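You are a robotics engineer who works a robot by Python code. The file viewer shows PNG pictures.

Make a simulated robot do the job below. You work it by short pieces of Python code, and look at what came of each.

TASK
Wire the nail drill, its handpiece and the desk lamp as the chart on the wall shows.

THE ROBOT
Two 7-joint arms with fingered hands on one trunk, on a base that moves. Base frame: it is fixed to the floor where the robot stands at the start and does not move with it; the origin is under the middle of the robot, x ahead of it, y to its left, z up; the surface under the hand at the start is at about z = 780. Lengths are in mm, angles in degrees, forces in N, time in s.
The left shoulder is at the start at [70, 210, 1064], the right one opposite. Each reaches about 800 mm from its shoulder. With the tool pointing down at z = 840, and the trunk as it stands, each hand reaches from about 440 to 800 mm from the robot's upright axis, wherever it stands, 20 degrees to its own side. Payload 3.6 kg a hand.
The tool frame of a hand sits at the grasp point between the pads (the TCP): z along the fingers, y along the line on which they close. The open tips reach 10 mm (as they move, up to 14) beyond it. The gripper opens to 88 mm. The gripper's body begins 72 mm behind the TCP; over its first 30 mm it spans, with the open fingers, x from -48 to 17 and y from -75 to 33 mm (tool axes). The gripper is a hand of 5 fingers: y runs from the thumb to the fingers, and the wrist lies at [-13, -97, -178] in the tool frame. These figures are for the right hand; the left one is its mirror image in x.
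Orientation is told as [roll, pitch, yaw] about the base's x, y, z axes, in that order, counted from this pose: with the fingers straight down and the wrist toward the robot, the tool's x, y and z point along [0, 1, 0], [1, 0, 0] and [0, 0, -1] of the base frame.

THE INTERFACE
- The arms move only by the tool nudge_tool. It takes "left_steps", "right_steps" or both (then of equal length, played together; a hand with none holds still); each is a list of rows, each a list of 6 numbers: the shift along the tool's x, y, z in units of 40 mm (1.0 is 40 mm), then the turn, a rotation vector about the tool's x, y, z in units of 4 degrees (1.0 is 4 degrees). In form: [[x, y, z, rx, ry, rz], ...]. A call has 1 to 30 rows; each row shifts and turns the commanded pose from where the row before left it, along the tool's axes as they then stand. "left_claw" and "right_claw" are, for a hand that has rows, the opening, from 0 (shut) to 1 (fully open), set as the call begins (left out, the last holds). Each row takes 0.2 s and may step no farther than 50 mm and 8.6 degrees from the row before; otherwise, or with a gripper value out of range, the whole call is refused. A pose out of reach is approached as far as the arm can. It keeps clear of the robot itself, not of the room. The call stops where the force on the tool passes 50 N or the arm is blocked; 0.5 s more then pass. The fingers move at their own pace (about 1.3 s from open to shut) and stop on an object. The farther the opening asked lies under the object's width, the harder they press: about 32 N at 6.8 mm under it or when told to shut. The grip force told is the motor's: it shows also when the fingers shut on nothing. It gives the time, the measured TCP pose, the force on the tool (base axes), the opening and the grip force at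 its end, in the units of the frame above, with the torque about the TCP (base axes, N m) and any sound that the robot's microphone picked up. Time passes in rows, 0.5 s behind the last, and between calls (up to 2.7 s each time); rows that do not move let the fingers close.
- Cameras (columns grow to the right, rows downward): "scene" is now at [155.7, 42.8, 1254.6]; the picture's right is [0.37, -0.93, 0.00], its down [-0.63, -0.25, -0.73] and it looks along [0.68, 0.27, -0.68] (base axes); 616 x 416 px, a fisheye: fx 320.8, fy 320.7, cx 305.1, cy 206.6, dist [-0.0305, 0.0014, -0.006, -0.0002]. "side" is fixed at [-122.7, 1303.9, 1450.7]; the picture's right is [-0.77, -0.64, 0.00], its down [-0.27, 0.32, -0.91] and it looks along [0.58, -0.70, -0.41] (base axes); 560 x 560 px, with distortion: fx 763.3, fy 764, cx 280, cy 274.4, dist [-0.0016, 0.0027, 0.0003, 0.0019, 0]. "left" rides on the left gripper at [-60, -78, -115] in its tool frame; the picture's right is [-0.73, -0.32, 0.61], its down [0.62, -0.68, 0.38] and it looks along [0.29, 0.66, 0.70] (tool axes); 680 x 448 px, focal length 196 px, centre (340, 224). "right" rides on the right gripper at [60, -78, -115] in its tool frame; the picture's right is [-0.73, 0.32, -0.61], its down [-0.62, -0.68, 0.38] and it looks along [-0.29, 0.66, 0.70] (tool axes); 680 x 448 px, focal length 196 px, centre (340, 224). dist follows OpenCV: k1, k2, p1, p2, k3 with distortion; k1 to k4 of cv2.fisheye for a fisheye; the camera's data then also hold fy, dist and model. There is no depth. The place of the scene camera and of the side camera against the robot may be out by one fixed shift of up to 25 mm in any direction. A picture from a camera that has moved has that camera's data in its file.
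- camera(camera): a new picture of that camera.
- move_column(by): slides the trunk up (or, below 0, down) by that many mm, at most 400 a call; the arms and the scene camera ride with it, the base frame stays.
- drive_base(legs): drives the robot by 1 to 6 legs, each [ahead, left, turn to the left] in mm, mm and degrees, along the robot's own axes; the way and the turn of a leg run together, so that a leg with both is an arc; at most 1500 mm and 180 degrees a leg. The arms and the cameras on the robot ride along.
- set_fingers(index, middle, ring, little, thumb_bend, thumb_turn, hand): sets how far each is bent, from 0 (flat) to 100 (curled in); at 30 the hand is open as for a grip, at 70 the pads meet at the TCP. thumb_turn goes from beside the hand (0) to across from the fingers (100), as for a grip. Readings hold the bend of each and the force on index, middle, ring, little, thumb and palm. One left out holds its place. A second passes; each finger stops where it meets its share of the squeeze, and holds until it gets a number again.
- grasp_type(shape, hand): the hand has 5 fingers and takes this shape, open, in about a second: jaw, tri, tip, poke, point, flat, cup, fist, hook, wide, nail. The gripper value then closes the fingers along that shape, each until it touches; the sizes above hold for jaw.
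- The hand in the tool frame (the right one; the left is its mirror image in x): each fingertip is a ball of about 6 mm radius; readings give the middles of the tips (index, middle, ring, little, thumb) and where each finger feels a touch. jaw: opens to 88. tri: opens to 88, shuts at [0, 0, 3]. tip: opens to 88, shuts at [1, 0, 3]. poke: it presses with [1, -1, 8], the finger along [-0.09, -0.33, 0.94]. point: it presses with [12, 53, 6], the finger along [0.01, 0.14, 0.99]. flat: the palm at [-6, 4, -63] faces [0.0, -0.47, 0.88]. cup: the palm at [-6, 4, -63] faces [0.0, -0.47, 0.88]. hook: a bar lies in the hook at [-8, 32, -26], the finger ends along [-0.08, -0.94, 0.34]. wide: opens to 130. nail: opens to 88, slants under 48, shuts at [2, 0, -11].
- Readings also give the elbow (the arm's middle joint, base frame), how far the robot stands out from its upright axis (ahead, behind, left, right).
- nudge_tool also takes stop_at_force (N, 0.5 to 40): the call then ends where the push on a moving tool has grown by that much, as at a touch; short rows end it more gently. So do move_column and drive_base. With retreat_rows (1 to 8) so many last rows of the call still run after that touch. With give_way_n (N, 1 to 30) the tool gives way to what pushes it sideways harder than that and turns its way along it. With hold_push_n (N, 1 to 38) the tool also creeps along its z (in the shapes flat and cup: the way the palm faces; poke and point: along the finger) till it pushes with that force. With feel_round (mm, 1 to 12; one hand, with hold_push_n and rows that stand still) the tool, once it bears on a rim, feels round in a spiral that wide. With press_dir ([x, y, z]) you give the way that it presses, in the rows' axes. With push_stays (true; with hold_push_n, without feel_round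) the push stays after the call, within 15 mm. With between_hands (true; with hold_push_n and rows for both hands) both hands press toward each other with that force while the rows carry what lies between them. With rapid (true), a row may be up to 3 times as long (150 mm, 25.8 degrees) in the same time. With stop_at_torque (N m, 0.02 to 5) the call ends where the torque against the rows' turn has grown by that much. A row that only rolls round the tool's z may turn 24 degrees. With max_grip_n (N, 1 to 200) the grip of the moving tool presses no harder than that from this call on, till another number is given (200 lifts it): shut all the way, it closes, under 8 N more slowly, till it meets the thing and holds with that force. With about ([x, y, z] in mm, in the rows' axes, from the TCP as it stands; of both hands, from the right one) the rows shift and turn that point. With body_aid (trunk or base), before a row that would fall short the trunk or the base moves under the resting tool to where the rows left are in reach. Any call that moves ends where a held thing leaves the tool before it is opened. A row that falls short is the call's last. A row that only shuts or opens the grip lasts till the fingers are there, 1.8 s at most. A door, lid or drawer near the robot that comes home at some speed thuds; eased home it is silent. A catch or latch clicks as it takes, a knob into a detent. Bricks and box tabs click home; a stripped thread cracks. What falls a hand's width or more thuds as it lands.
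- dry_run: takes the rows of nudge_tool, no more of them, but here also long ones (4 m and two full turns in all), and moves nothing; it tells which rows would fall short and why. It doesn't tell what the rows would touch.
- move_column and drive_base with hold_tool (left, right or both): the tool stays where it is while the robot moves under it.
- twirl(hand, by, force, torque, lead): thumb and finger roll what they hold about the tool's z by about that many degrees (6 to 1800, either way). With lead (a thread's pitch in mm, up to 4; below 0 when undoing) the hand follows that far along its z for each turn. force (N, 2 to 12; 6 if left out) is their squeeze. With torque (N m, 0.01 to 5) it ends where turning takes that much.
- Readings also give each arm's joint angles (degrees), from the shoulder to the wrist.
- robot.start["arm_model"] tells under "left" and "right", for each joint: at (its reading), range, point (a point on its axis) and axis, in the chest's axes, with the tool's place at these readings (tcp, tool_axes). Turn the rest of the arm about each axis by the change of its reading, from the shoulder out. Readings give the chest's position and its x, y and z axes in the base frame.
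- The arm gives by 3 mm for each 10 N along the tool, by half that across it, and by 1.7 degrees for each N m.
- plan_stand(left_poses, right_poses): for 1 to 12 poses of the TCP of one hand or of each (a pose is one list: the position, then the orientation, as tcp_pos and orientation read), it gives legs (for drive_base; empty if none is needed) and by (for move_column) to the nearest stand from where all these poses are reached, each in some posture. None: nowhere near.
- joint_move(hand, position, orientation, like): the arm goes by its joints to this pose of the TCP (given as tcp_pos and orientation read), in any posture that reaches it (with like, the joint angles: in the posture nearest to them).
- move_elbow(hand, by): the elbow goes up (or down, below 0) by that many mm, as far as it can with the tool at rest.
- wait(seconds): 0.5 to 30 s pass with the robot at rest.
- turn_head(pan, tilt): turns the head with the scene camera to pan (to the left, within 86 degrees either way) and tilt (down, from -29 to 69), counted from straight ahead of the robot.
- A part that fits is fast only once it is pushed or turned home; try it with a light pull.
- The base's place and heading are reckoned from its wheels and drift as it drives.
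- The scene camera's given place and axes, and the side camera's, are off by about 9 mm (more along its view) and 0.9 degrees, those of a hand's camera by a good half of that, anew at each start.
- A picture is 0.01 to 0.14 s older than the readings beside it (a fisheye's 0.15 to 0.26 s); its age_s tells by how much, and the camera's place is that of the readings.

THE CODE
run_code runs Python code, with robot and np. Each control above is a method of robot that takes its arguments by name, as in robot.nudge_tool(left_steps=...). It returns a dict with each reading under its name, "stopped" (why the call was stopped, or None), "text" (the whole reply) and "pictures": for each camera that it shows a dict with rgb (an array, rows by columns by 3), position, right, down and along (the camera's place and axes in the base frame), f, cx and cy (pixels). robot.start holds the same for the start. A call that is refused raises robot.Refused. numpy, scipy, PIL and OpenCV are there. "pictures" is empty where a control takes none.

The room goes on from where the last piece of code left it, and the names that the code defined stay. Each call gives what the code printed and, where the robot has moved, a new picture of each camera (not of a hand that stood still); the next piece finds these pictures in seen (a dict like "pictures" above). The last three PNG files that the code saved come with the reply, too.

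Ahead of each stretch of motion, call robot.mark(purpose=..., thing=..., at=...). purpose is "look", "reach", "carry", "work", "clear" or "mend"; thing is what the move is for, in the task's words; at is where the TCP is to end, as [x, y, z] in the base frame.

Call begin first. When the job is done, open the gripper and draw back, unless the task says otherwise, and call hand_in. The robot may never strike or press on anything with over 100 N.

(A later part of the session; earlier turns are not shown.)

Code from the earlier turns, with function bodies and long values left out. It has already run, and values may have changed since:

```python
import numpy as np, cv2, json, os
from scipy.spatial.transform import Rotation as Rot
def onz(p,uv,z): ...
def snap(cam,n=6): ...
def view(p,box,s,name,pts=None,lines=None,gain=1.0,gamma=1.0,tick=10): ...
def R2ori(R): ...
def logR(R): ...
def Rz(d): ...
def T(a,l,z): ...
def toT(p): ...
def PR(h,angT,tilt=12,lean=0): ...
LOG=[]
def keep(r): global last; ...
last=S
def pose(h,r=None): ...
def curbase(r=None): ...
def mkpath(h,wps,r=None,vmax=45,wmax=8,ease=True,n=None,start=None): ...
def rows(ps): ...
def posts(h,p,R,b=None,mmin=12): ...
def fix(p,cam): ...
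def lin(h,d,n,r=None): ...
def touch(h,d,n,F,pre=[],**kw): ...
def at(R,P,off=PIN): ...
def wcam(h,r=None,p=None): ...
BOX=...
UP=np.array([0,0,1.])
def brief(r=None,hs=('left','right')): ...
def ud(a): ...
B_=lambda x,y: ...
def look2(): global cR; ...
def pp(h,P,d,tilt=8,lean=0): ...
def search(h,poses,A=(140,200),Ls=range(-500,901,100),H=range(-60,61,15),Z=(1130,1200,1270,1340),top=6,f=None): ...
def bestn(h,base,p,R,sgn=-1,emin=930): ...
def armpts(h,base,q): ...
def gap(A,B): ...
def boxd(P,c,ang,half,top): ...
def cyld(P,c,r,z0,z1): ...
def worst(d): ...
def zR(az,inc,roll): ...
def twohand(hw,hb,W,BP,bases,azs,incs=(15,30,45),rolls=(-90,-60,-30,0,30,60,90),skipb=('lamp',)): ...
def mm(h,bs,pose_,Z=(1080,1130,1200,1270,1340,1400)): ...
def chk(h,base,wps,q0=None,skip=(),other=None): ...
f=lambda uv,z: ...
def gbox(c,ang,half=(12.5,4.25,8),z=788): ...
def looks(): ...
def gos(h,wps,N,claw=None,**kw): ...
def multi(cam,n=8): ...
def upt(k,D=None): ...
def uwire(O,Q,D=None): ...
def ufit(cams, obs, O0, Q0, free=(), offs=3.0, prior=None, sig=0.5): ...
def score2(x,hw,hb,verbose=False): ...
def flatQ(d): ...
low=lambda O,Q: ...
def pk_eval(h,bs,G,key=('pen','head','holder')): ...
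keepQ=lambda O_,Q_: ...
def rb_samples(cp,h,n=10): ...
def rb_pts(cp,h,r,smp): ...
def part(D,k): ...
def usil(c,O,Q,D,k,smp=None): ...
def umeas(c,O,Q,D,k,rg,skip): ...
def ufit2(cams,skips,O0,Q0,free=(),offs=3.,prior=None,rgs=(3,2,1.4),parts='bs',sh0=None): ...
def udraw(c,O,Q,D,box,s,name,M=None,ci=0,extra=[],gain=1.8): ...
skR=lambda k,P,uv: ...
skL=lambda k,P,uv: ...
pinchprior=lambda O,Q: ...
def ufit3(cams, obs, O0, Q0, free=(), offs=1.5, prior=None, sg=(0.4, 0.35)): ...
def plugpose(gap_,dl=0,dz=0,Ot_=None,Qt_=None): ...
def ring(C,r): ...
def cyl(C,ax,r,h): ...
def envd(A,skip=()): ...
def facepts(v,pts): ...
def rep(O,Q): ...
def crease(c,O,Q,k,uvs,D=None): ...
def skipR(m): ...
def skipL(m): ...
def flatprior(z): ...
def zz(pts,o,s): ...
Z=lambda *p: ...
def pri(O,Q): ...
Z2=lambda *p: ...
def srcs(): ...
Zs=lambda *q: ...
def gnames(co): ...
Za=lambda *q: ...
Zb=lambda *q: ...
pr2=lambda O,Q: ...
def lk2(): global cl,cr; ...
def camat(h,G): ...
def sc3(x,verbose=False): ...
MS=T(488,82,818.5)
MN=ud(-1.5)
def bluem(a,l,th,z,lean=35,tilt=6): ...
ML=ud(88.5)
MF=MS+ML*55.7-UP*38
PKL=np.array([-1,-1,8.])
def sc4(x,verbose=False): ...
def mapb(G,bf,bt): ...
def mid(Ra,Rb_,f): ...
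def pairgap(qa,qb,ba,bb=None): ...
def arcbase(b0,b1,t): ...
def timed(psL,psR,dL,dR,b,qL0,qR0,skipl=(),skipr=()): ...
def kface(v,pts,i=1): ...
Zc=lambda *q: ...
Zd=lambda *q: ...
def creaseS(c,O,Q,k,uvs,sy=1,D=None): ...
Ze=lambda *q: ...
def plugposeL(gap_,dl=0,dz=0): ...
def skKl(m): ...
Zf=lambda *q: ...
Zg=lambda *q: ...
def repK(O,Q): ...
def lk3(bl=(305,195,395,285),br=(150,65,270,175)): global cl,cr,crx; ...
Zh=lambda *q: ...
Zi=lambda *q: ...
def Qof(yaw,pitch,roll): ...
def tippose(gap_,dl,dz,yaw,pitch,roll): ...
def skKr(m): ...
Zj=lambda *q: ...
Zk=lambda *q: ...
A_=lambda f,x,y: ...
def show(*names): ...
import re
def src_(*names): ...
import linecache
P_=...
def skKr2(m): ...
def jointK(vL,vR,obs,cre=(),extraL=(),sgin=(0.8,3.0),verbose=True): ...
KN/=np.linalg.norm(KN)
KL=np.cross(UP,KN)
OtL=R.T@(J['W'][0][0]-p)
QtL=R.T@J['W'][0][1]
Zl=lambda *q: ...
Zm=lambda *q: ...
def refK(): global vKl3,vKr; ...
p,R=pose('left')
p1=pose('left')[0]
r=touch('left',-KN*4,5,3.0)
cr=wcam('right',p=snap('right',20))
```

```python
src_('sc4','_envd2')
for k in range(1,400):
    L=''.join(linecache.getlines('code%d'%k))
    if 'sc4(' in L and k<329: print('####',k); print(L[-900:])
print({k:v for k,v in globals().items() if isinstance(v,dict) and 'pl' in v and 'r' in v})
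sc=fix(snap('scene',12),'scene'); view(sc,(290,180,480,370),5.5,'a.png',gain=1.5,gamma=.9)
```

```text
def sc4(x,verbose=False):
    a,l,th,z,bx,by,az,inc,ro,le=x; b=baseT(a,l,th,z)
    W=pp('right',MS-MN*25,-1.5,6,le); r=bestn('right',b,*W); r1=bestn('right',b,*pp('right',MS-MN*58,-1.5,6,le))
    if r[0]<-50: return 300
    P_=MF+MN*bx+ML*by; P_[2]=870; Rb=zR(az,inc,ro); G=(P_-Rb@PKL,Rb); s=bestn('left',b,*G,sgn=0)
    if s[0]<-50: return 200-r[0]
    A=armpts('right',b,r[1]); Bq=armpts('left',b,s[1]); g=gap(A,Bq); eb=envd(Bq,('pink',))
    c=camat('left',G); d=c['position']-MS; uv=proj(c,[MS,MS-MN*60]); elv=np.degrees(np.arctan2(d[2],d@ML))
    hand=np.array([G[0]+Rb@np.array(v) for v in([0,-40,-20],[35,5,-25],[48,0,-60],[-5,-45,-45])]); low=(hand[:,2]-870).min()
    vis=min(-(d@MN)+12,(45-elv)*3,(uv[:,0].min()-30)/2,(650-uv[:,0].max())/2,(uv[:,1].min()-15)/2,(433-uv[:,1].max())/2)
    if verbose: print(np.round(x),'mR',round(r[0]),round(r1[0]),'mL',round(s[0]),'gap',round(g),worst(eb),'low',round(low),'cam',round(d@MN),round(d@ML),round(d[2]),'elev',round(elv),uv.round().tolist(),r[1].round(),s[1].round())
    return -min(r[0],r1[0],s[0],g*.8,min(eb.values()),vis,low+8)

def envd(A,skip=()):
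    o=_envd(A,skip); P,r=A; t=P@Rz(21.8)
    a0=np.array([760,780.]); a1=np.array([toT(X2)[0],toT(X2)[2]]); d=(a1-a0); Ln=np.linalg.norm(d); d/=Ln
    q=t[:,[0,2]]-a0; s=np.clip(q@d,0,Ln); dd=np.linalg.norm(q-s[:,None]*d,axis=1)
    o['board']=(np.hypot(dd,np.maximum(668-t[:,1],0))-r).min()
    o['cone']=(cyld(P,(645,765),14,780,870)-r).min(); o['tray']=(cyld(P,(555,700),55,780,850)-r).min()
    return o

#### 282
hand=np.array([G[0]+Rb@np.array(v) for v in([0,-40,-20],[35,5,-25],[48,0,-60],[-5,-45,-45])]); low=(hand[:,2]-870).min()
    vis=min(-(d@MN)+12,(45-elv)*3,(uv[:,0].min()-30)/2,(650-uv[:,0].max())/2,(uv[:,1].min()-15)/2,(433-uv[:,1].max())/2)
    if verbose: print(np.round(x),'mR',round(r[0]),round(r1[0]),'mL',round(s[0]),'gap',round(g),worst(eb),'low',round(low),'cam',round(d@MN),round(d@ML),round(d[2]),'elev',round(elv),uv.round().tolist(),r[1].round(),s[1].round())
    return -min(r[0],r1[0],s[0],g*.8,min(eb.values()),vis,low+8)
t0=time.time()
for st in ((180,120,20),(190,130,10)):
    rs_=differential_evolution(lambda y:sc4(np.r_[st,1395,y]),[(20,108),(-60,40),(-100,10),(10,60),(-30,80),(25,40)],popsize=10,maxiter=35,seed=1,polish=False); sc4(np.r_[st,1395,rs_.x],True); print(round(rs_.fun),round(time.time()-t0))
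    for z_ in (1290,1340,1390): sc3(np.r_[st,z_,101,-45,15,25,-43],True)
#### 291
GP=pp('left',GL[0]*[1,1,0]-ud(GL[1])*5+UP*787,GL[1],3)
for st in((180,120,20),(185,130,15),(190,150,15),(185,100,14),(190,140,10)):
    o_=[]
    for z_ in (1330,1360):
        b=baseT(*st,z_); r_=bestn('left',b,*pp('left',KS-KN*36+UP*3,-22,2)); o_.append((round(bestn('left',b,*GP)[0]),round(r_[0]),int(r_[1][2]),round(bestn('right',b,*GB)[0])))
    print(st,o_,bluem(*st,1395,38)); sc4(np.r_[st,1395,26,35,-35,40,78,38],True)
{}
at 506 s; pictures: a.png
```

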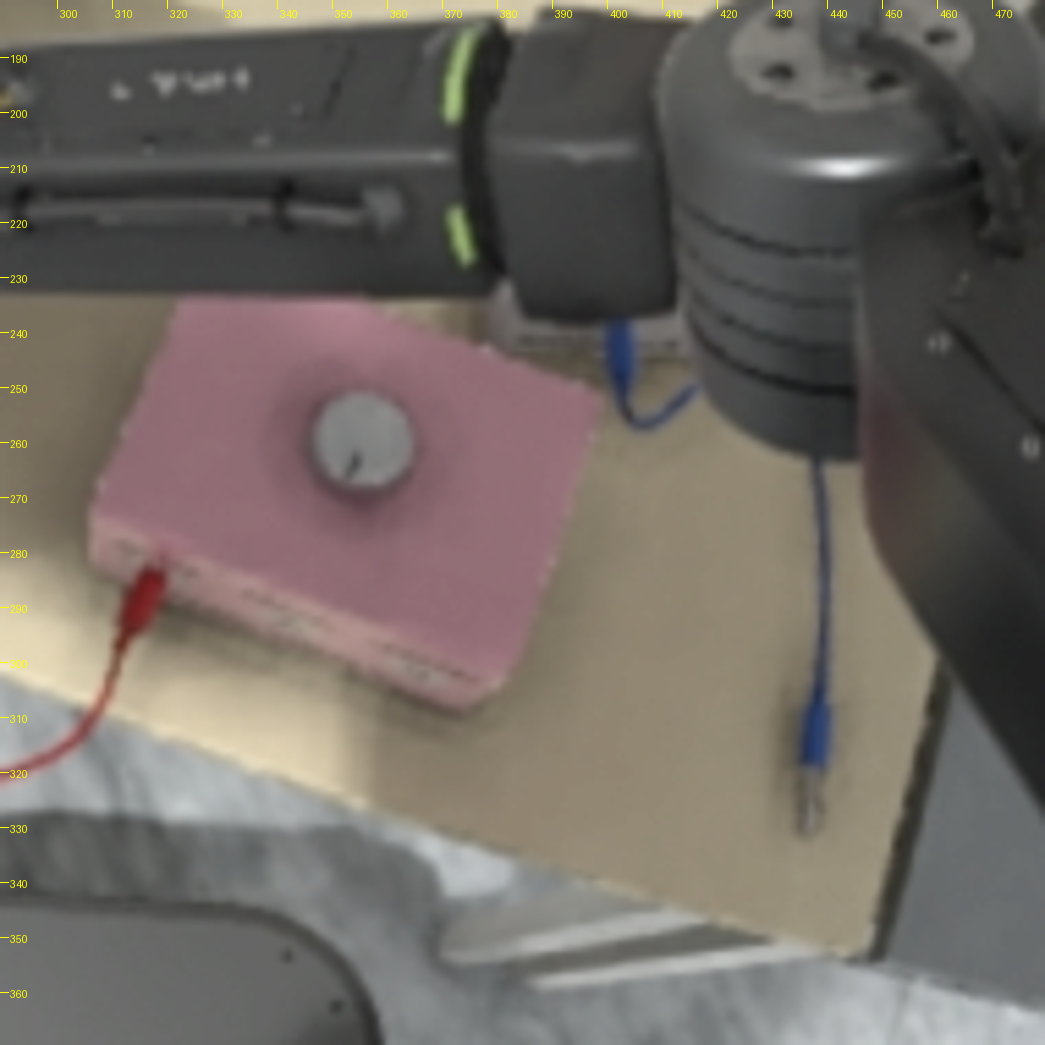

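```python
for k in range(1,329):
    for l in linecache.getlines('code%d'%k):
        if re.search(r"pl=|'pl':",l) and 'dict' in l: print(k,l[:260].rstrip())
for i,r in enumerate(LOG):
    t=r.get('time',0)
    if 230<t<332:
        o=[]
        for h in('left','right'):
            if h+'_tcp_pos' in r:
                o.append('%s %s %s op%.1f g%.1f F%s'%(h[0],r.get(h+'_shape','')[:4],toT(r[h+'_tcp_pos']).round().astype(int).tolist(),r[h+'_opening'],r[h+'_gripper_force'],np.round(r[h+'_contact_force']).astype(int).tolist()))
        hd=[l for l in r['text'].split('\n') if 'heard' in l]
        print(i,t,' | '.join(o),hd or '')
```

```text
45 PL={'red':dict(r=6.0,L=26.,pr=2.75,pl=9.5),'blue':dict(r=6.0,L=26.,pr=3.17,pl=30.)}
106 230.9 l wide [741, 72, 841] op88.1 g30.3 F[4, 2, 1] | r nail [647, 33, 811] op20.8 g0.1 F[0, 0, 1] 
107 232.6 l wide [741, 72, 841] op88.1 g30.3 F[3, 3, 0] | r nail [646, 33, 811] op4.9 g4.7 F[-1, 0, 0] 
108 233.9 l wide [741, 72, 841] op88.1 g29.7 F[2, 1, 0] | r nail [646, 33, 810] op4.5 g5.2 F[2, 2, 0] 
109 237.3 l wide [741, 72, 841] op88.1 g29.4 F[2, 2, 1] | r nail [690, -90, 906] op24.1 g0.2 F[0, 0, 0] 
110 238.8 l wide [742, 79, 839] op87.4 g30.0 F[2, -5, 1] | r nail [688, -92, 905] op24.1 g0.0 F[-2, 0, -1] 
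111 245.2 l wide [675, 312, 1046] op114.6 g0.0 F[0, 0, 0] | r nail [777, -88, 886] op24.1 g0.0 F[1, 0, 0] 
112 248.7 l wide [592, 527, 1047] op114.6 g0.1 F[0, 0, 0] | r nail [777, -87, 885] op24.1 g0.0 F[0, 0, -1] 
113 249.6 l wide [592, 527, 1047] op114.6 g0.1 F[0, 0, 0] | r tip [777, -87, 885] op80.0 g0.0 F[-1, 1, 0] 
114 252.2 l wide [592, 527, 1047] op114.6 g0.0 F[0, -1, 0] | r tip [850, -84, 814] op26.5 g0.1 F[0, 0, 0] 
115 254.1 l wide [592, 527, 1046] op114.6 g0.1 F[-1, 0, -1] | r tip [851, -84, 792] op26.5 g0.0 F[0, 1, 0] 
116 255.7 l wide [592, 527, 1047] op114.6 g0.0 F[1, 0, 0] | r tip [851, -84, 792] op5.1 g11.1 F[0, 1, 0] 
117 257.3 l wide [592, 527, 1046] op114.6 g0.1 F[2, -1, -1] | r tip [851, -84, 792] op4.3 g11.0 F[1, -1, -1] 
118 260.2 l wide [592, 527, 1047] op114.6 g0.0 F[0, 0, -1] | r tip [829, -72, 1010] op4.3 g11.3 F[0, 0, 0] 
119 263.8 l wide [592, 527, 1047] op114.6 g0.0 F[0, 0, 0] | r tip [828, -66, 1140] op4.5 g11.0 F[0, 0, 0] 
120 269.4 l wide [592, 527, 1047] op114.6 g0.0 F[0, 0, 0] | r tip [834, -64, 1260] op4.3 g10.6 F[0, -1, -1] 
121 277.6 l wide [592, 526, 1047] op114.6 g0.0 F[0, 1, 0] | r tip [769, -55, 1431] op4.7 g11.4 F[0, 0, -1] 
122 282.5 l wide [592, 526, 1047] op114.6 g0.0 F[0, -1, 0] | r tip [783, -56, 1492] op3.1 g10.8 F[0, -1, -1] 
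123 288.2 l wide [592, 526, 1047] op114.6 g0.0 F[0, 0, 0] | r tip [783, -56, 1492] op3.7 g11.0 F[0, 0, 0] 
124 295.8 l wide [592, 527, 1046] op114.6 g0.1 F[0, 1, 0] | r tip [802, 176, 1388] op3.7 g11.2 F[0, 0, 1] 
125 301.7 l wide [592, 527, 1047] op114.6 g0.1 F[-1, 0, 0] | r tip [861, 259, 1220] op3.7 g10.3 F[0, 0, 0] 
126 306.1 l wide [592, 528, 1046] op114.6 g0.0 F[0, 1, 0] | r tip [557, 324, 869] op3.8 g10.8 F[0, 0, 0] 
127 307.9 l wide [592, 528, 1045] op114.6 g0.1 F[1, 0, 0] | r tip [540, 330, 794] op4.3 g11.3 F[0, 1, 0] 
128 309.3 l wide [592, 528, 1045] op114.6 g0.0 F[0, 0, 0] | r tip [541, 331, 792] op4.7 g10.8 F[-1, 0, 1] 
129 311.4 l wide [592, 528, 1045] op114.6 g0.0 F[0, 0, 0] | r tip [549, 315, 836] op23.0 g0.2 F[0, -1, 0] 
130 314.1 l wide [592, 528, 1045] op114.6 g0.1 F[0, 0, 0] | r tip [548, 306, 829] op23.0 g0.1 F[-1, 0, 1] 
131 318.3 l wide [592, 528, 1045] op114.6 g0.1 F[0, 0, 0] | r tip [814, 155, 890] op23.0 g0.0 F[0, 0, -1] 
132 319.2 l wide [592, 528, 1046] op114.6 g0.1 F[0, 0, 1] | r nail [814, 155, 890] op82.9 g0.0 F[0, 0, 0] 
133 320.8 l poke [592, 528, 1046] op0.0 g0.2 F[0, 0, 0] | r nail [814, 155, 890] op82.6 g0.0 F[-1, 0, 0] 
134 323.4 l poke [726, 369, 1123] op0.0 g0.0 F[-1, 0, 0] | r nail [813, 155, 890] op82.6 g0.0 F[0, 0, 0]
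at 506 s; pictures: none, as the robot has not moved
```

```python
for i in range(88,109):
    r=LOG[i]; h='right'
    hd=[l for l in r['text'].split('\n') if 'heard' in l]
    print(i,r['time'],r.get(h+'_shape'),toT(r[h+'_tcp_pos']).round(1),'op',r[h+'_opening'],'g',r[h+'_gripper_force'],'F',r[h+'_contact_force'],(r['stopped'] or '')[:18],r.get('right_touch'),hd or '')
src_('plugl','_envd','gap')
```

```text
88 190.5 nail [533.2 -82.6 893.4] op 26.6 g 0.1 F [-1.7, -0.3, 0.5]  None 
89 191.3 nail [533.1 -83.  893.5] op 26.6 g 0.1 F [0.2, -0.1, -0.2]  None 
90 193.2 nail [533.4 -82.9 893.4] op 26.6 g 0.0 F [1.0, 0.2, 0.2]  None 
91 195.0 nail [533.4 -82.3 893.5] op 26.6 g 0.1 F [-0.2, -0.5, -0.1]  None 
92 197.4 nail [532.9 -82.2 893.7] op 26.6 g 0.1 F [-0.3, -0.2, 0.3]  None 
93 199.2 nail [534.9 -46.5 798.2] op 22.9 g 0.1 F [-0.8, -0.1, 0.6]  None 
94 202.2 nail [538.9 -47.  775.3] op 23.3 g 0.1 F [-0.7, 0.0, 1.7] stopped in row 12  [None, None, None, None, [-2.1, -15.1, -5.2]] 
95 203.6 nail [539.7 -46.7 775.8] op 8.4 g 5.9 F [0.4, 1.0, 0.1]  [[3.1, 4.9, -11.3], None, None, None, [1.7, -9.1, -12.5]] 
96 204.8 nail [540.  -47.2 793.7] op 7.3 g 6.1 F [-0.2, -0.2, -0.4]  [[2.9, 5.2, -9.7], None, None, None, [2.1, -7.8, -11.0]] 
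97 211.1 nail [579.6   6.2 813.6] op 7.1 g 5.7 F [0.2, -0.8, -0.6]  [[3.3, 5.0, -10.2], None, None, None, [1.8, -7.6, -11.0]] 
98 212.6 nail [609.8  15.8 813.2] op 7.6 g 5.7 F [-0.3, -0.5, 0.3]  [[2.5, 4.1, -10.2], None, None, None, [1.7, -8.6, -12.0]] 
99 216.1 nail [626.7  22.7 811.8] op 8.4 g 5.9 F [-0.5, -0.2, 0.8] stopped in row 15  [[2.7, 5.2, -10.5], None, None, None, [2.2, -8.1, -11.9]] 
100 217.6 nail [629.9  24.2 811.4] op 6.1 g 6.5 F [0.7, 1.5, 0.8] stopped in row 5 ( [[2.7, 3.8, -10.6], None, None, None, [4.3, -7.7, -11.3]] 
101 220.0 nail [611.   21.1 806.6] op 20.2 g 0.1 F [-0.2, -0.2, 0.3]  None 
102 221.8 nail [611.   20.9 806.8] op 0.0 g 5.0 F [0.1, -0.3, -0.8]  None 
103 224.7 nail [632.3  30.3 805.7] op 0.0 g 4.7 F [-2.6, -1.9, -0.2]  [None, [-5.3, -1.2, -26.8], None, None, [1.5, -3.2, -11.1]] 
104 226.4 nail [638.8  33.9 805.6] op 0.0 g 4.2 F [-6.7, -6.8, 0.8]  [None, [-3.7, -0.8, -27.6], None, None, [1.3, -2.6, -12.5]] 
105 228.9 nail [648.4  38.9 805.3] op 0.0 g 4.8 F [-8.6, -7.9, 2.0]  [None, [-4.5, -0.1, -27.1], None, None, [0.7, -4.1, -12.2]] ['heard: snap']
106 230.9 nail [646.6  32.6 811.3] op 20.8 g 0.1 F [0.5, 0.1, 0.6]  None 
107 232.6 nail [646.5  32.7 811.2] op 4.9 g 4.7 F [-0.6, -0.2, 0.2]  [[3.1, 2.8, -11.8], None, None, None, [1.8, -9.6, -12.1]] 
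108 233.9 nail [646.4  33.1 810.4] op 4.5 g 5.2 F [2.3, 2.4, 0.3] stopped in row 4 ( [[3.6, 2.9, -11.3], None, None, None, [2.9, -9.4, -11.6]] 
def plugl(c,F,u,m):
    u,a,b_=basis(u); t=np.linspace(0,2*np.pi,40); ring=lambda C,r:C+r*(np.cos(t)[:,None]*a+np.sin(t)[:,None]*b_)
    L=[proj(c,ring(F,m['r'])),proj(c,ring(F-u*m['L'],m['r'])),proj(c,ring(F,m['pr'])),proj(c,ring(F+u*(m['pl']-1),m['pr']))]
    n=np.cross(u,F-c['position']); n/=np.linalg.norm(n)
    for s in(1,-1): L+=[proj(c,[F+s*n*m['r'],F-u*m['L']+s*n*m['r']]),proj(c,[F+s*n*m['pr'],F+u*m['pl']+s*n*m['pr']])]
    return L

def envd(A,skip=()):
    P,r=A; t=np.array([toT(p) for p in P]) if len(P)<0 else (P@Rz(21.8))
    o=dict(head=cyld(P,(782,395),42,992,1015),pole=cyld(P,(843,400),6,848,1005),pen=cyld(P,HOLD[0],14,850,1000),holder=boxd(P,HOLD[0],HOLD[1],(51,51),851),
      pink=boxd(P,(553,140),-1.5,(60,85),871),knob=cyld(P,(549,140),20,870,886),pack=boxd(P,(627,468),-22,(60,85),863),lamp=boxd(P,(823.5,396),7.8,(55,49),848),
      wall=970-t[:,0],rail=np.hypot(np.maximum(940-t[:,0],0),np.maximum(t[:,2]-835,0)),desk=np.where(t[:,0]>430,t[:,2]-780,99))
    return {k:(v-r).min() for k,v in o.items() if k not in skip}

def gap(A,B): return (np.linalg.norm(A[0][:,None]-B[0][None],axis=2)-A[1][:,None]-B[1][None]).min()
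at 506 s; pictures: none, as the robot has not moved
```

```python
PINT=np.array([0,-1.5,4.]); bN=curbase(); print(bN, last['trunk travel left (down, up)'] if 'trunk travel left (down, up)' in last else '')
def pt3(P,d,tilt=2,lean=0): return at(PR('right',d,tilt,lean),P,PINT)
sc=fix(snap('scene',12),'scene'); Zs=lambda *q:zz(q,(290,180),5.5)
for nm,uv,z in(('tip',(807,833),787),('front',(813,768),787),('rear',(817,702),787)): print(nm,toT(onz(sc,Zs(uv),z)[0]).round(1))
for z_ in(1360,1380,1398):
    b=bN.copy() if isinstance(bN,np.ndarray) else np.array(bN,float); b[3]=z_
    o_=[round(bestn('right',b,*pt3(T(541,-93,787),175))[0])]
    for le in(25,32,38,45): o_.append((le,[round(bestn('right',b,*pt3(MS-MN*g,-1.5,2,le))[0]) for g in(70,45,20)]))
    print(z_,o_)
b=np.array(bN,float); b[3]=1396
print('pick'); posts('right',*pt3(T(541,-93,787),175),b=b,mmin=15); print('ins'); posts('right',*pt3(MS-MN*45,-1.5,2,38),b=b,mmin=12)
P_=MF+MN*26+ML*35; P_[2]=870; RbL=zR(-35,40,78); GBL=(P_-RbL@PKL,RbL); print('brace'); posts('left',*GBL,b=b,mmin=15)
```

```text
(125.4, 186.3, 39.3, 1326.5) [-864.0, 76.0]
tip [486.3 -95.8 787. ]
front [514.3 -90.8 787. ]
rear [542.9 -85.  787. ]
1360 [43, (25, [11, 12, 14]), (32, [14, 16, 18]), (38, [18, 20, 22]), (45, [24, 26, 23])]
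1380 [45, (25, [12, 13, 16]), (32, [16, 18, 19]), (38, [19, 21, 21]), (45, [26, 26, 23])]
1398 [47, (25, [14, 16, 17]), (32, [17, 19, 21]), (38, [22, 24, 22]), (45, [26, 26, 23])]
pick
Traceback (most recent call last):
  File "code370", line 11, in <module>
    print('pick'); posts('right',*pt3(T(541,-93,787),175),b=b,mmin=15); print('ins'); posts('right',*pt3(MS-MN*45,-1.5,2,38),b=b,mmin=12)
                   ~~~~~^^^^^^^^^^^^^^^^^^^^^^^^^^^^^^^^^^^^^^^^^^^^^^
  File "code16", line 4, in posts
    b=b or curbase(); q,mg,E=_aik(h,*tochest(b,p,R))
      ^^^^^^^^^^^^^^
ValueError: The truth value of an array with more than one element is ambiguous. Use a.any() or a.all()
at 506 s; pictures: none, as the robot has not moved
```

```python
b=tuple(bN[:3])+(1390.,)
print('pick'); posts('right',*pt3(T(541,-88,787),175),b=b,mmin=20); print('ins'); posts('right',*pt3(MS-MN*45,-1.5,2,40),b=b,mmin=12)
P_=MF+MN*26+ML*35; P_[2]=870; RbL=zR(-35,40,78); GBL=(P_-RbL@PKL,RbL); print('brace',toT(GBL[0]).round(),R2ori(RbL).round()); posts('left',*GBL,b=b,mmin=15)
print(last['left_joint angles'],last['right_joint angles'])
bt=toT(np.array([bN[0],bN[1],0])); sc4(np.r_[bt[0],bt[1],bN[2]-21.8,1390,26,35,-35,40,78,40],True)
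```

```text
pick
    [  16.   61.  -79.   78.  142.  -21. -114.] 22 [ 442. -280. 1223.]
    [   5.   58.  -61.   78.  124.  -26. -103.] 40 [ 417. -282. 1209.]
    [ -4.  55. -45.  78. 111. -32. -97.] 49 [ 392. -280. 1194.]
    [-10.  50. -33.  78. 101. -38. -94.] 43 [ 369. -273. 1179.]
    [-14.  44. -22.  78.  92. -44. -93.] 36 [ 348. -261. 1164.]
    [-17.  39. -12.  78.  85. -51. -93.] 30 [ 329. -246. 1148.]
    [-18.  32.  -4.  78.  78. -57. -94.] 23 [ 314. -226. 1134.]
    [  46.   57. -124.   78.   25.   19.   19.] 23 [ 503. -253. 1249.]
    [  35.   60. -107.   78.   -1.   18.   39.] 40 [ 480. -267. 1240.]
    [ 23.  61. -88.  78. -27.  20.  59.] 53 [ 455. -277. 1229.]
    [ 10.  60. -69.  78. -48.  24.  72.] 53 [ 430. -282. 1216.]
    [  0.  57. -53.  78. -63.  29.  81.] 52 [ 405. -282. 1202.]
    [ -7.  52. -39.  78. -74.  35.  85.] 46 [ 380. -277. 1187.]
    [-13.  47. -27.  78. -84.  41.  87.] 39 [ 358. -268. 1171.]
    [-16.  42. -17.  78. -92.  48.  87.] 33 [ 338. -254. 1156.]
    [-17.  36.  -8.  78. -99.  54.  87.] 27 [ 321. -236. 1141.]
    [ -18.   29.    0.   78. -106.   60.   85.] 20 [ 307. -215. 1127.]
ins
    [  51.   35. -130.  108.   22.  -53. -139.] 16 [ 544. -147. 1208.]
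    [  43.   39. -119.  108.   22.  -56. -148.] 23 [ 519. -174. 1193.]
    [  33.   43. -106.  108.   21.  -59. -157.] 14 [ 490. -195. 1179.]
brace [512. 174. 877.] [ 39.  -8. -94.]
    [  -2.    8.  -30.   86.   65.  -66. -134.] 15 [ 192.  377. 1084.]
    [   2.   14.  -38.   86.   71.  -59. -131.] 21 [ 202.  407. 1089.]
    [   6.   19.  -47.   86.   76.  -53. -129.] 28 [ 215.  435. 1097.]
    [  12.   23.  -56.   86.   82.  -46. -127.] 35 [ 232.  460. 1108.]
    [  18.   26.  -66.   86.   89.  -39. -126.] 42 [ 251.  481. 1121.]
    [  26.   28.  -77.   86.   97.  -32. -127.] 45 [ 274.  498. 1137.]
    [  33.   29.  -88.   86.  107.  -25. -130.] 42 [ 298.  509. 1154.]
    [  41.   29.  -99.   86.  121.  -18. -137.] 34 [ 324.  516. 1173.]
    [  48.   27. -110.   86.  145.  -13. -155.] 17 [ 349.  516. 1192.]
    [  -2.    8.  -30.   86. -115.   66.   46.] 15 [ 192.  377. 1084.]
    [   2.   14.  -38.   86. -109.   59.   49.] 21 [ 202.  407. 1089.]
    [   6.   19.  -47.   86. -104.   53.   51.] 28 [ 215.  435. 1097.]
    [ 12.  23. -56.  86. -98.  46.  53.] 35 [ 232.  460. 1108.]
    [ 18.  26. -66.  86. -91.  39.  54.] 42 [ 251.  481. 1121.]
    [ 26.  28. -77.  86. -83.  32.  53.] 49 [ 274.  498. 1137.]
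    [ 33.  29. -88.  86. -73.  25.  50.] 51 [ 298.  509. 1154.]
    [ 41.  29. -99.  86. -59.  18.  43.] 47 [ 324.  516. 1173.]
    [  48.   27. -110.   86.  -35.   13.   25.] 37 [ 349.  516. 1192.]
    [  55.   24. -120.   86.    3.   11.   -6.] 26 [ 374.  511. 1210.]
    [  61.   20. -130.   86.   40.   14.  -37.] 17 [ 398.  501. 1229.]
[42.8, 42.7, -85.5, 87.2, 12.1, -77.1, 120.4] [56.3, -1.1, -108.3, 67.2, -7.4, -46.4, 77.7]
[ 186.  126.   17. 1390.   26.   35.  -35.   40.   78.   40.] mR 25 22 mL 52 gap 46 ('knob', 30) low 17 cam -51 223 95 elev 23 [[365.0, 206.0], [371.0, 155.0]] [  43.   36. -120.  104.   20.  -56. -143.] [ 33.  29. -88.  86. -73.  25.  50.]
at 506 s; pictures: none, as the robot has not moved
```

```python
pL,RL=pose('left'); pR,RR=pose('right')
b2=tuple(bN[:3])+(bN[3]+63+20,); print(worst(envd(armpts('right',b2,np.array(last['right_joint angles'])))),worst(envd(armpts('left',b2,np.array(last['left_joint angles'])))))
robot.mark(purpose='clear',thing='green USB plug and power pack',at=(pL-KN*14+UP*95).round().tolist())
a_=[[0]*6]*2+rows(mkpath('left',[(pL-KN*7+UP*7,RL),(pL-KN*14+UP*34,RL)],n=5))
c_=[[0]*6]*2+rows(mkpath('right',[(pR+UP*22,RR)],n=5))
r=keep(robot.nudge_tool(left_steps=a_,right_steps=c_,left_claw=0.42)); brief(r)
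r=keep(robot.move_column(by=62)); brief(r)
cl=wcam('left',p=snap('left',12)); cr=wcam('right',p=snap('right',12)); ss=fix(snap('side',16),'side')
view(ss,(200,380,400,550),5.5,'a.png',gain=1.8,tick=20); view(cr,(40,60,400,400),3,'b.png',gain=1.8,tick=20)
```

```text
('desk', 44) ('desk', 44)
t 509.0 stopped: None base [123.4, 181.3, 39.3] chest [127.5, 187.5, 1328.4]
left T [553.6 555.  861.2] ori [-1.8, -4.9, 91.4] F [0.0, -0.4, 1.1] M [0.03, 0.02, 0.02] open 37.3 grip 0.0 
    q [44.4, 48.6, -85.5, 96.8, 13.8, -81.1, 120.2] ff [0.0, 0.0, 0.0, 0.1, 0.0, 0.1]
right T [643.  412.7 887.5] ori [-17.7, -17.9, 82.8] F [-0.4, 0.3, -0.3] M [-0.03, -0.01, -0.01] open 0.0 grip 0.0 
    q [57.8, 0.5, -107.6, 71.3, -5.3, -48.7, 75.5] ff [0.1, 0.0, 0.0, 0.0, 0.0, 0.1]
t 510.3 stopped: None base [123.4, 181.3, 39.3] chest [127.6, 185.9, 1389.2]
left T [554.2 555.7 923.1] ori [-1.7, -4.7, 91.4] F [-0.2, -0.3, -0.5] M [0.03, -0.02, 0.03] open 37.3 grip 0.1 
    q [45.1, 48.6, -86.5, 96.9, 14.1, -81.0, 120.7] ff [0.1, 0.0, 0.0, 0.0, 0.1, 0.0]
right T [642.3 412.9 949.7] ori [-17.7, -17.9, 82.8] F [-0.2, 0.0, 1.1] M [-0.03, 0.0, 0.02] open 0.0 grip 0.1 
    q [58.3, 0.3, -108.3, 71.3, -5.0, -48.7, 76.2] ff [0.0, 0.0, 0.1, 0.0, 0.1, 0.0]
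at 510 s; pictures: scene, right, left, side, a.png, b.png
```

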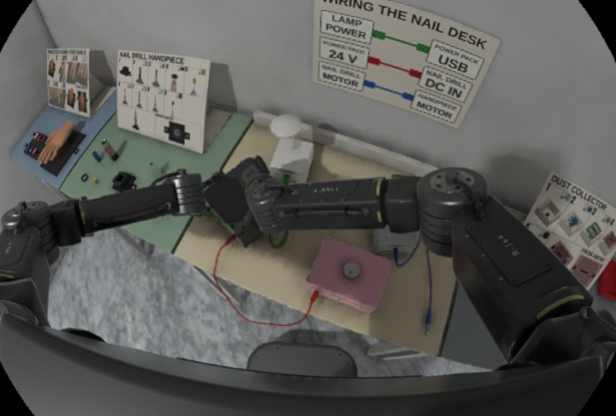

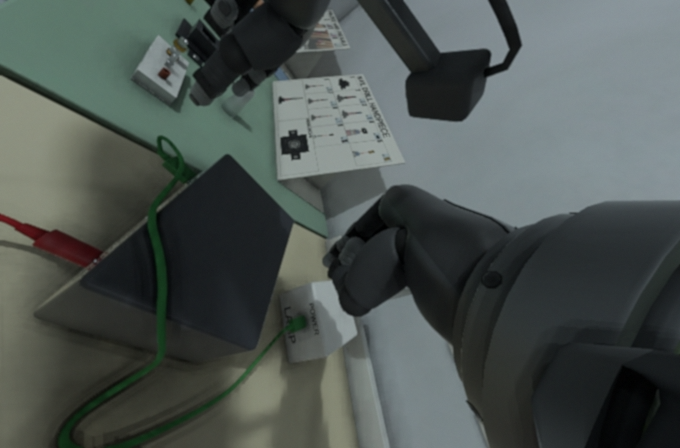

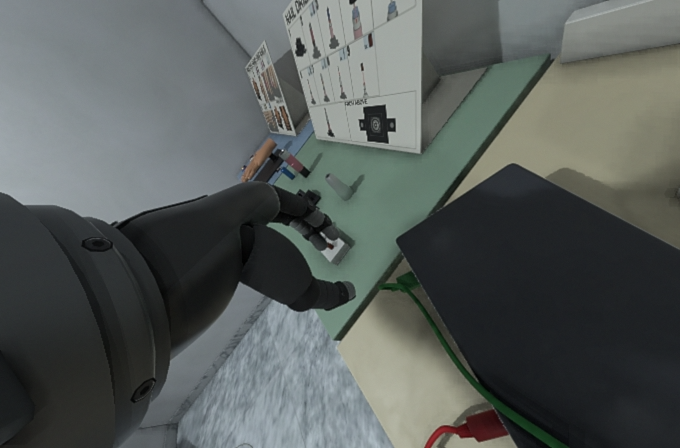

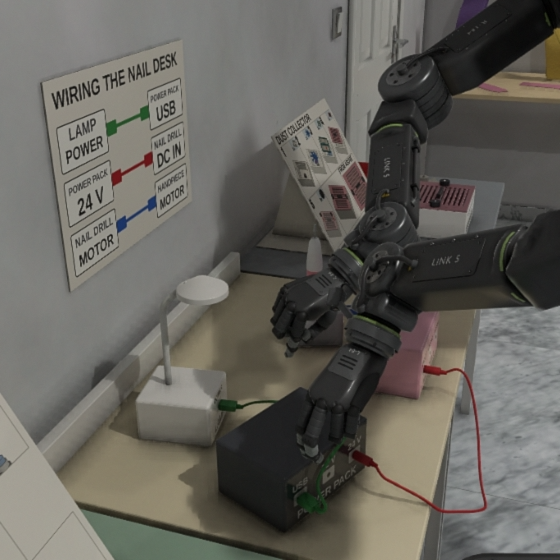

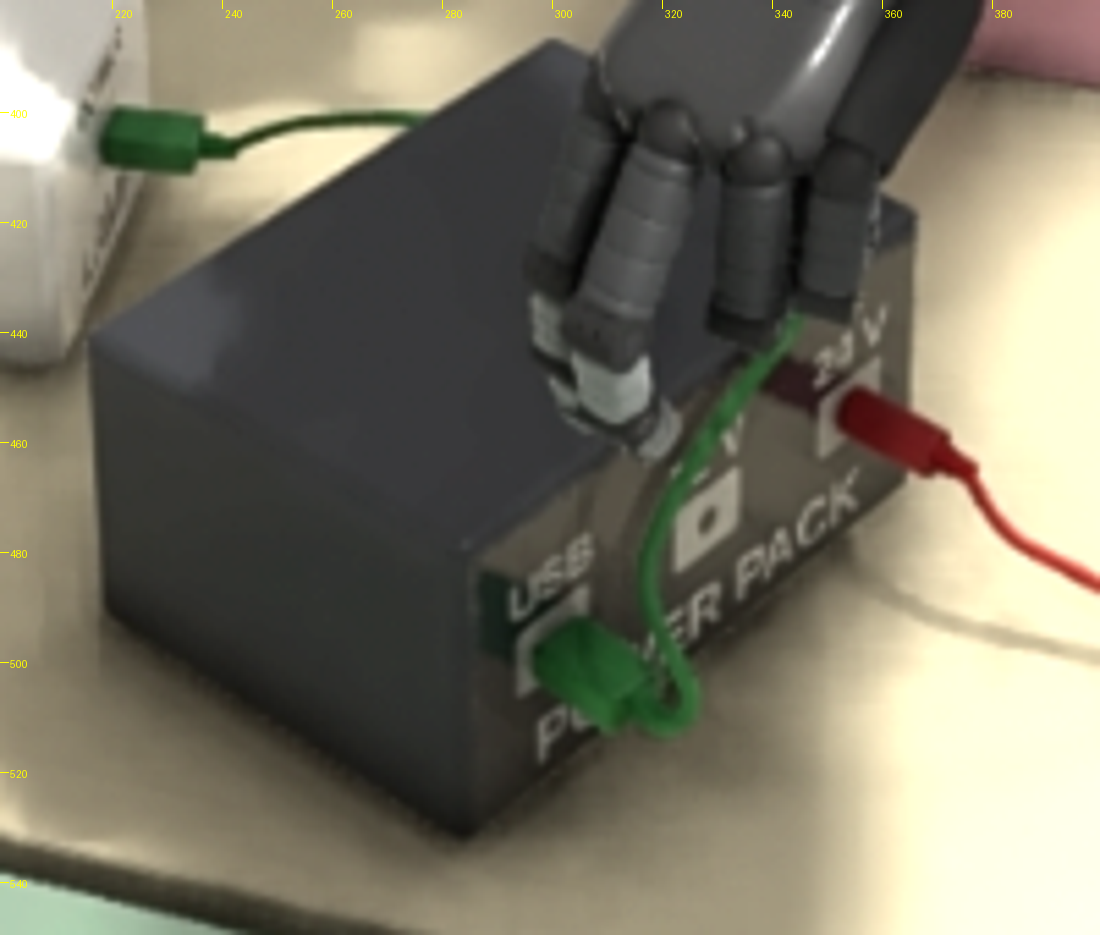

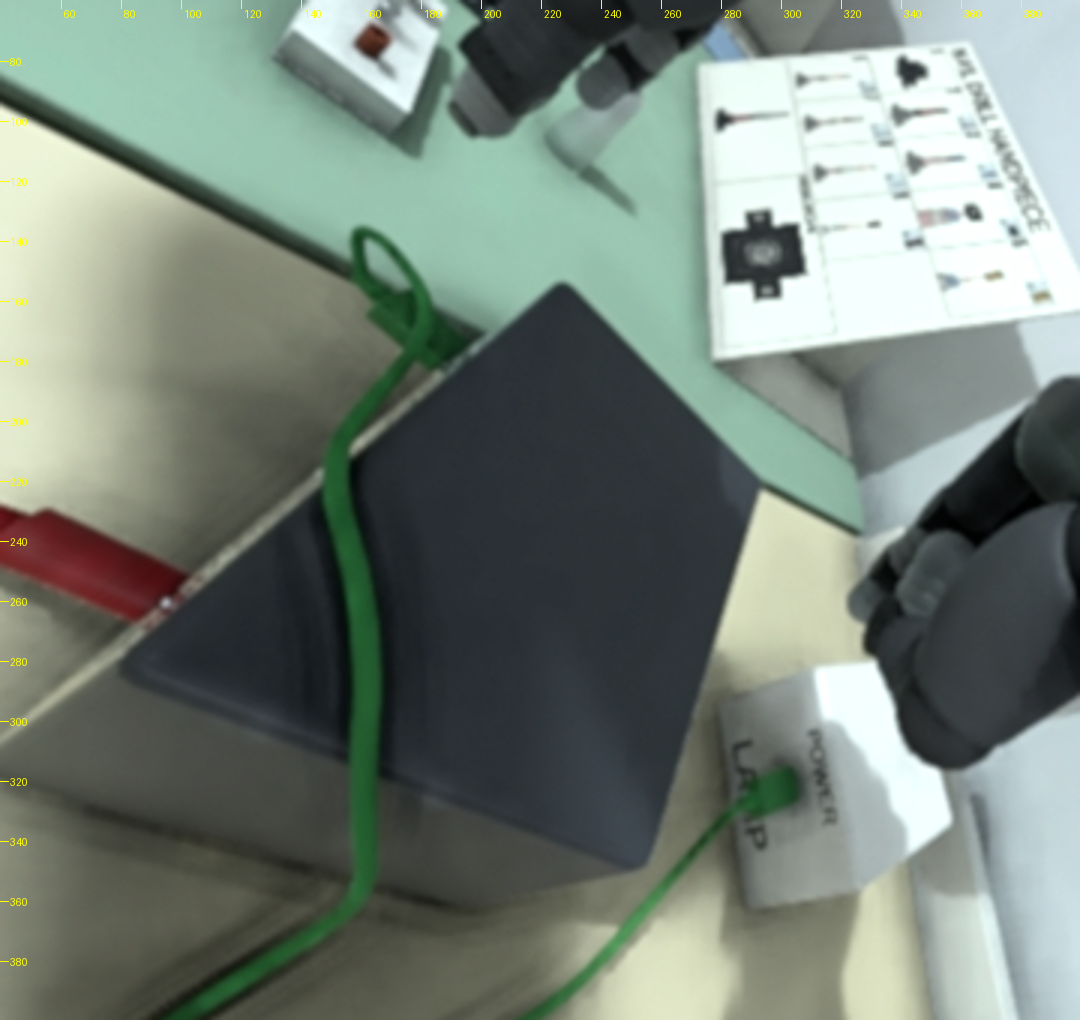

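```python
sc=fix(snap('scene',16),'scene'); view(sc,(370,220,470,350),8,'a.png',gain=1.6,gamma=.9,tick=5)
pL,RL=pose('left'); pR,RR=pose('right'); bN=curbase(); print(bN)
GPb=pt3(T(540,-88,787),178,2); HR=(GPb[0]+UP*34,GPb[1])
WR=[(T(600,270,965),mid(RR,HR[1],.35)),(T(555,40,945),mid(RR,HR[1],.8)),(T(542,-70,870),mid(RR,HR[1],.98)),HR]
def turnL(f): # clockwise about the vertical, with the lean added on the way
    Rm=Rz(-185.5*f)@RL; Re=Rz(-185.5)@RL; return Rm@Rot.from_rotvec(f**1.5*logR(Re.T@RbL)).as_matrix()
WL=[(T(540,520,945),turnL(.2)),(T(520,440,955),turnL(.45)),(T(505,330,950),turnL(.7)),(T(508,220,925),turnL(.92)),(GBL[0]+UP*14,RbL)]
psL=mkpath('left',WL); psR=mkpath('right',WR); print(len(psL),len(psR))
timed(psL,psR,1,0,bN,last['left_joint angles'],last['right_joint angles'])
print(robot.dry_run(left_steps=rows(psL))['text']); print(robot.dry_run(right_steps=rows(psR))['text'])
def carryR(P0,d0,gap_=16,le=40):
    Pe=MS-MN*(52+gap_)
    return [pt3(P0+UP*22,d0-3),pt3(T(510,-80,828),d0-45,2,4),pt3(T(465,-50,835),90,2,12),pt3(T(432,5,832),48,2,25),pt3(T(418,60,824),12,2,36),pt3(Pe,-1.5,2,le)]
full=WR+[GPb]+carryR(T(540,-88,787),178)+[pt3(MS-MN*20,-1.5,2,40)]
print(robot.dry_run(right_steps=rows([pose('right')]+full))['text'])
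chk('right',bN,[GPb]+carryR(T(540,-88,787),178)+[pt3(MS-MN*20,-1.5,2,40)],other=armpts('left',bN,np.array([33,29,-88,86,-73,25,50.])))[1][::3].round()
```

```text
(127.6, 185.9, 39.3, 1389.2)
26 16
27 [6, 17, 40, 70, 102, 135, 169, 206, 241, 276, 310, 310, 310, 310, 310, 310, 310, 310, 310, 310, 298, 279, 260, 240, 219, 199, 188] {'Lpink': (17, 26), 'Lknob': (32, 26)} [  68.   17. -139.   90.   65.   18.  -55.] [ 27.  67. -91.  87. -37.  19.  68.]
left hand would fall short: row 24, 25 (row 24: the arm would meet the other arm; short by 18.0 mm and 4.0 degrees; the last pose is in reach with the trunk moved by -300.0 mm; with body_aid the robot looks for a place from which the rows are in reach)
left fingertips at the last pose, as now bent (base frame): [[405.0, 326.0, 888.0], [418.0, 326.0, 897.0], [399.0, 364.0, 940.0], [403.0, 367.0, 950.0], [415.0, 375.0, 886.0]]
every row is in reach
right fingertips at the last pose, as now bent (base frame): [[532.0, 120.0, 821.0], [543.0, 121.0, 863.0], [558.0, 123.0, 870.0], [567.0, 125.0, 875.0], [532.0, 116.0, 858.0]]
every row is in reach
right fingertips at the last pose, as now bent (base frame): [[407.0, 250.0, 818.0], [405.0, 223.0, 851.0], [393.0, 216.0, 858.0], [384.0, 210.0, 863.0], [416.0, 230.0, 848.0]]
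margin 9 end q [-12  32 -44 106  14 -72 158] {'pink': (7, 1.0), 'desk': (13, 0.0)}
at 510 s; pictures: scene, side, a.png
```

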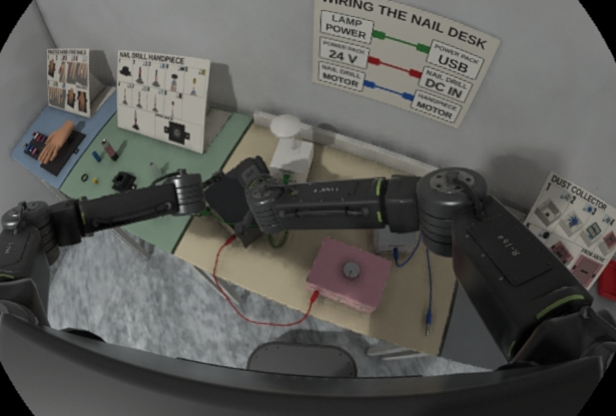

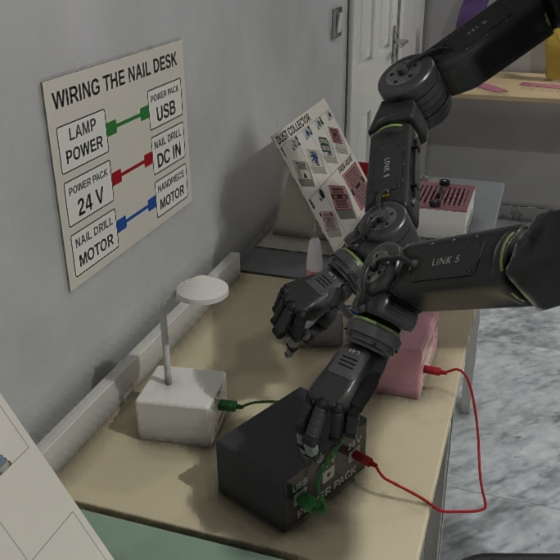

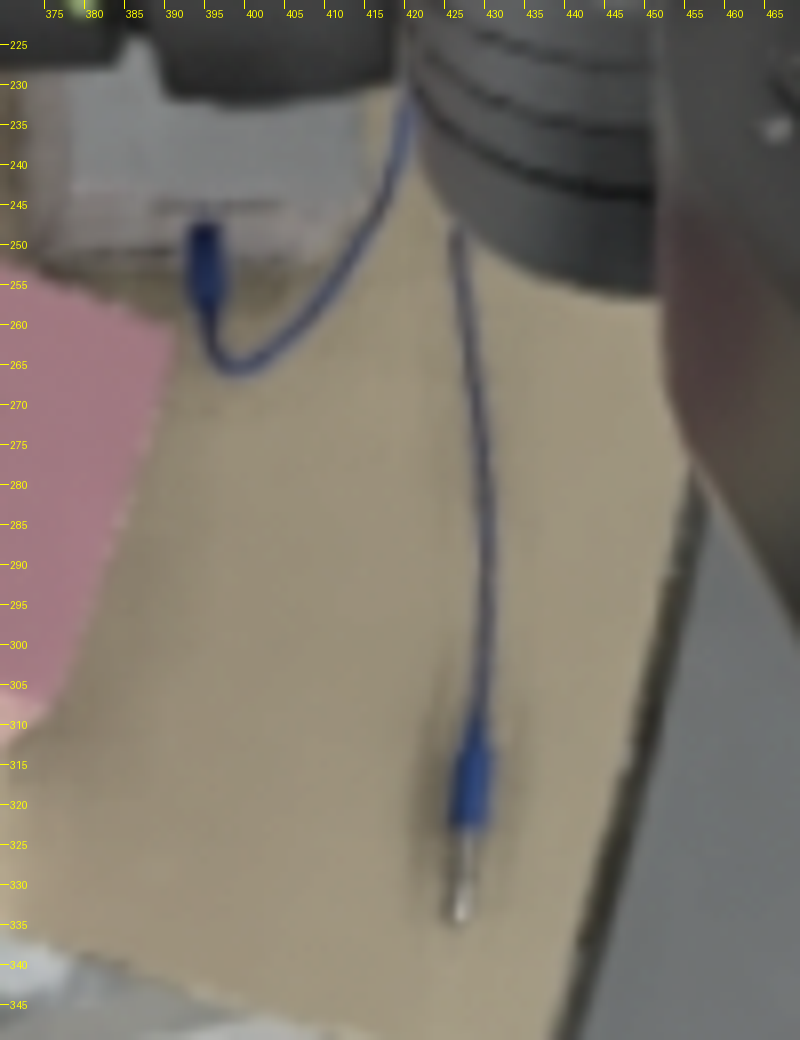

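```python
Zs=lambda *q:zz(q,(370,220),8); Xs=[onz(sc,Zs(uv),787)[0] for uv in((458,922),(467,830),(474,745))]; print(toT(np.array(Xs)).round(1))
u_=toT(Xs[0]-Xs[2]); dB=np.degrees(np.arctan2(u_[1],u_[0]))%360; print(dB)
Pb=Xs[1]-ud(dB)*22; print(toT(Pb))
GPb=pt3(T(538,-90,787),182,2); HR=(GPb[0]+UP*34,GPb[1])
WR=[(T(600,270,965),mid(RR,HR[1],.35)),(T(555,40,945),mid(RR,HR[1],.8)),(T(540,-72,870),mid(RR,HR[1],.98)),HR]
WL=[(T(540,520,945),turnL(.2)),(T(520,440,955),turnL(.45)),(T(505,330,950),turnL(.7)),(T(508,220,925),turnL(.92)),(GBL[0]+UP*20,RbL)]
psL=mkpath('left',WL,n=24); psR=mkpath('right',WR,n=21)
aL=[[0]*6]*2+rows(psL); aR=rows(psR)+[[0]*6]*5
print(np.abs(np.linalg.norm(np.array(aL)[:,3:],axis=1)*4).max()); print(robot.dry_run(left_steps=aL,right_steps=aR)['text'])
```

```text
[[486.  -96.3 787. ]
 [515.3 -90.8 787. ]
 [542.5 -85.6 787. ]]
190.7916533017358
[536.91 -86.73 787.  ]
8.23315308056397
every row is in reach
left fingertips at the last pose, as now bent (base frame): [[405.0, 326.0, 894.0], [417.0, 326.0, 903.0], [399.0, 364.0, 946.0], [403.0, 366.0, 957.0], [415.0, 375.0, 893.0]]
right fingertips at the last pose, as now bent (base frame): [[531.0, 117.0, 821.0], [542.0, 119.0, 863.0], [556.0, 122.0, 870.0], [566.0, 125.0, 875.0], [531.0, 114.0, 858.0]]
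at 510 s; pictures: scene, side
```

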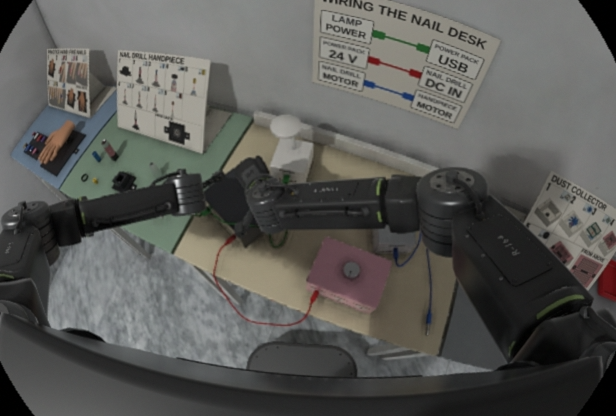

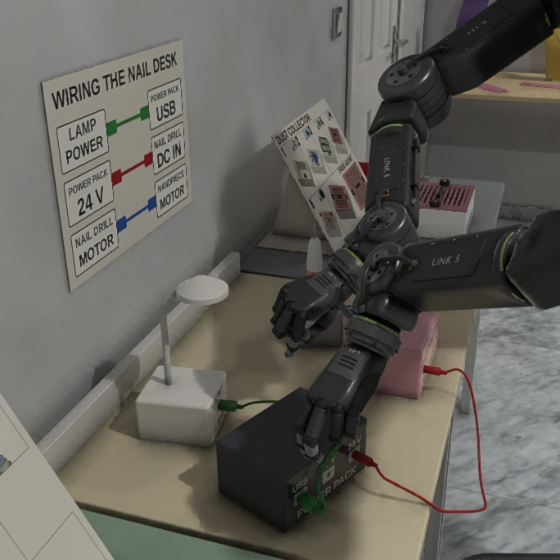

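```python
GPb=pt3(T(538,-88,787),189,2); HR=(GPb[0]+UP*34,GPb[1])
WR=[(T(600,270,965),mid(RR,HR[1],.35)),(T(555,40,945),mid(RR,HR[1],.8)),(T(540,-70,870),mid(RR,HR[1],.98)),HR]
psR=mkpath('right',WR,n=21); aR=rows(psR)+[[0]*6]*5
t1=robot.dry_run(left_steps=aL+rows([psL[-1],(GBL[0]-UP*8,RbL)]),right_steps=aR+rows([HR,GPb]))['text']; print(t1.split('\n')[0])
t2=robot.dry_run(right_steps=rows([pose('right')]+WR+[GPb]+carryR(T(538,-88,787),189)+[pt3(MS-MN*20,-1.5,2,40)]))['text']; print(t2.split('\n')[0])
assert 'every row' in t1 and 'every row' in t2
robot.mark(purpose='reach',thing='free blue plug; left hand to steady the nail drill',at=GPb[0].round().tolist())
r=keep(robot.grasp_type(shape='tri',hand='right')); r=keep(robot.grasp_type(shape='poke',hand='left')); brief(r)
psL=mkpath('left',WL,n=24); psR=mkpath('right',WR,n=21); aL=[[0]*6]*2+rows(psL); aR=rows(psR)+[[0]*6]*5
r=keep(robot.nudge_tool(left_steps=aL,right_steps=aR,right_claw=0.3)); brief(r); print(r['right_fingertips'],r['left_fingertips'])
cl=wcam('left',p=snap('left',12)); cr=wcam('right',p=snap('right',16))
view(cr,(240,190,380,320),7.5,'a.png',gain=1.8,gamma=.9,tick=10); view(cl,(200,80,520,360),3.4,'b.png',gain=1.6,tick=20)
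```

```text
every row is in reach
every row is in reach
t 512.9 stopped: None base [123.4, 181.3, 39.3] chest [127.8, 186.0, 1389.0]
left T [554.3 555.7 923.6] ori [-1.7, -4.8, 91.4] F [0.0, -0.6, 0.8] M [-0.03, -0.03, 0.0] open 0.0 grip 0.1 
    q [45.2, 48.7, -86.5, 97.0, 14.1, -81.0, 120.7] ff [0.0, 0.1, 0.1, 0.0, 0.0, 0.0]
right T [642.9 412.6 949.8] ori [-17.7, -17.9, 82.8] F [-0.6, 0.2, 0.3] M [-0.01, 0.01, 0.02] open 88.0 grip 0.0 
    q [58.3, 0.4, -108.2, 71.6, -5.0, -48.9, 76.2] ff [0.0, 0.1, 0.0, 0.0, 0.0, 0.0]
t 519.6 stopped: None base [123.4, 181.3, 39.3] chest [129.6, 183.6, 1390.0]
left T [513.1 174.3 898.6] ori [39.5, -7.7, -93.9] F [-0.8, -0.1, -0.7] M [-0.02, 0.0, -0.01] open 0.0 grip 0.1 
    q [53.3, 28.4, -114.4, 92.6, -29.6, 9.4, 23.4] ff [0.0, 0.0, 0.0, 0.1, 0.0, 0.0]
right T [537.4 -85.6 825.2] ori [1.8, -0.1, 120.7] F [-0.3, 0.7, 0.3] M [-0.02, 0.04, 0.0] open 27.2 grip 0.1 
    q [52.1, 62.0, -124.2, 85.6, -9.9, 20.6, 41.9] ff [0.0, 0.1, 0.0, 0.0, 0.1, 0.1]
[[7.2, 19.0, 3.1], [-7.5, 18.8, 3.5], [-20.7, -6.0, -46.4], [-30.4, -6.1, -51.7], [-0.5, -19.6, 2.3]] [[-2.1, 0.8, 1.5], [8.1, -3.5, -39.1], [21.3, -6.4, -45.7], [30.9, -7.8, -51.6], [-5.0, -1.6, -34.5]]
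at 520 s; pictures: scene, right, left, side, a.png, b.png
```

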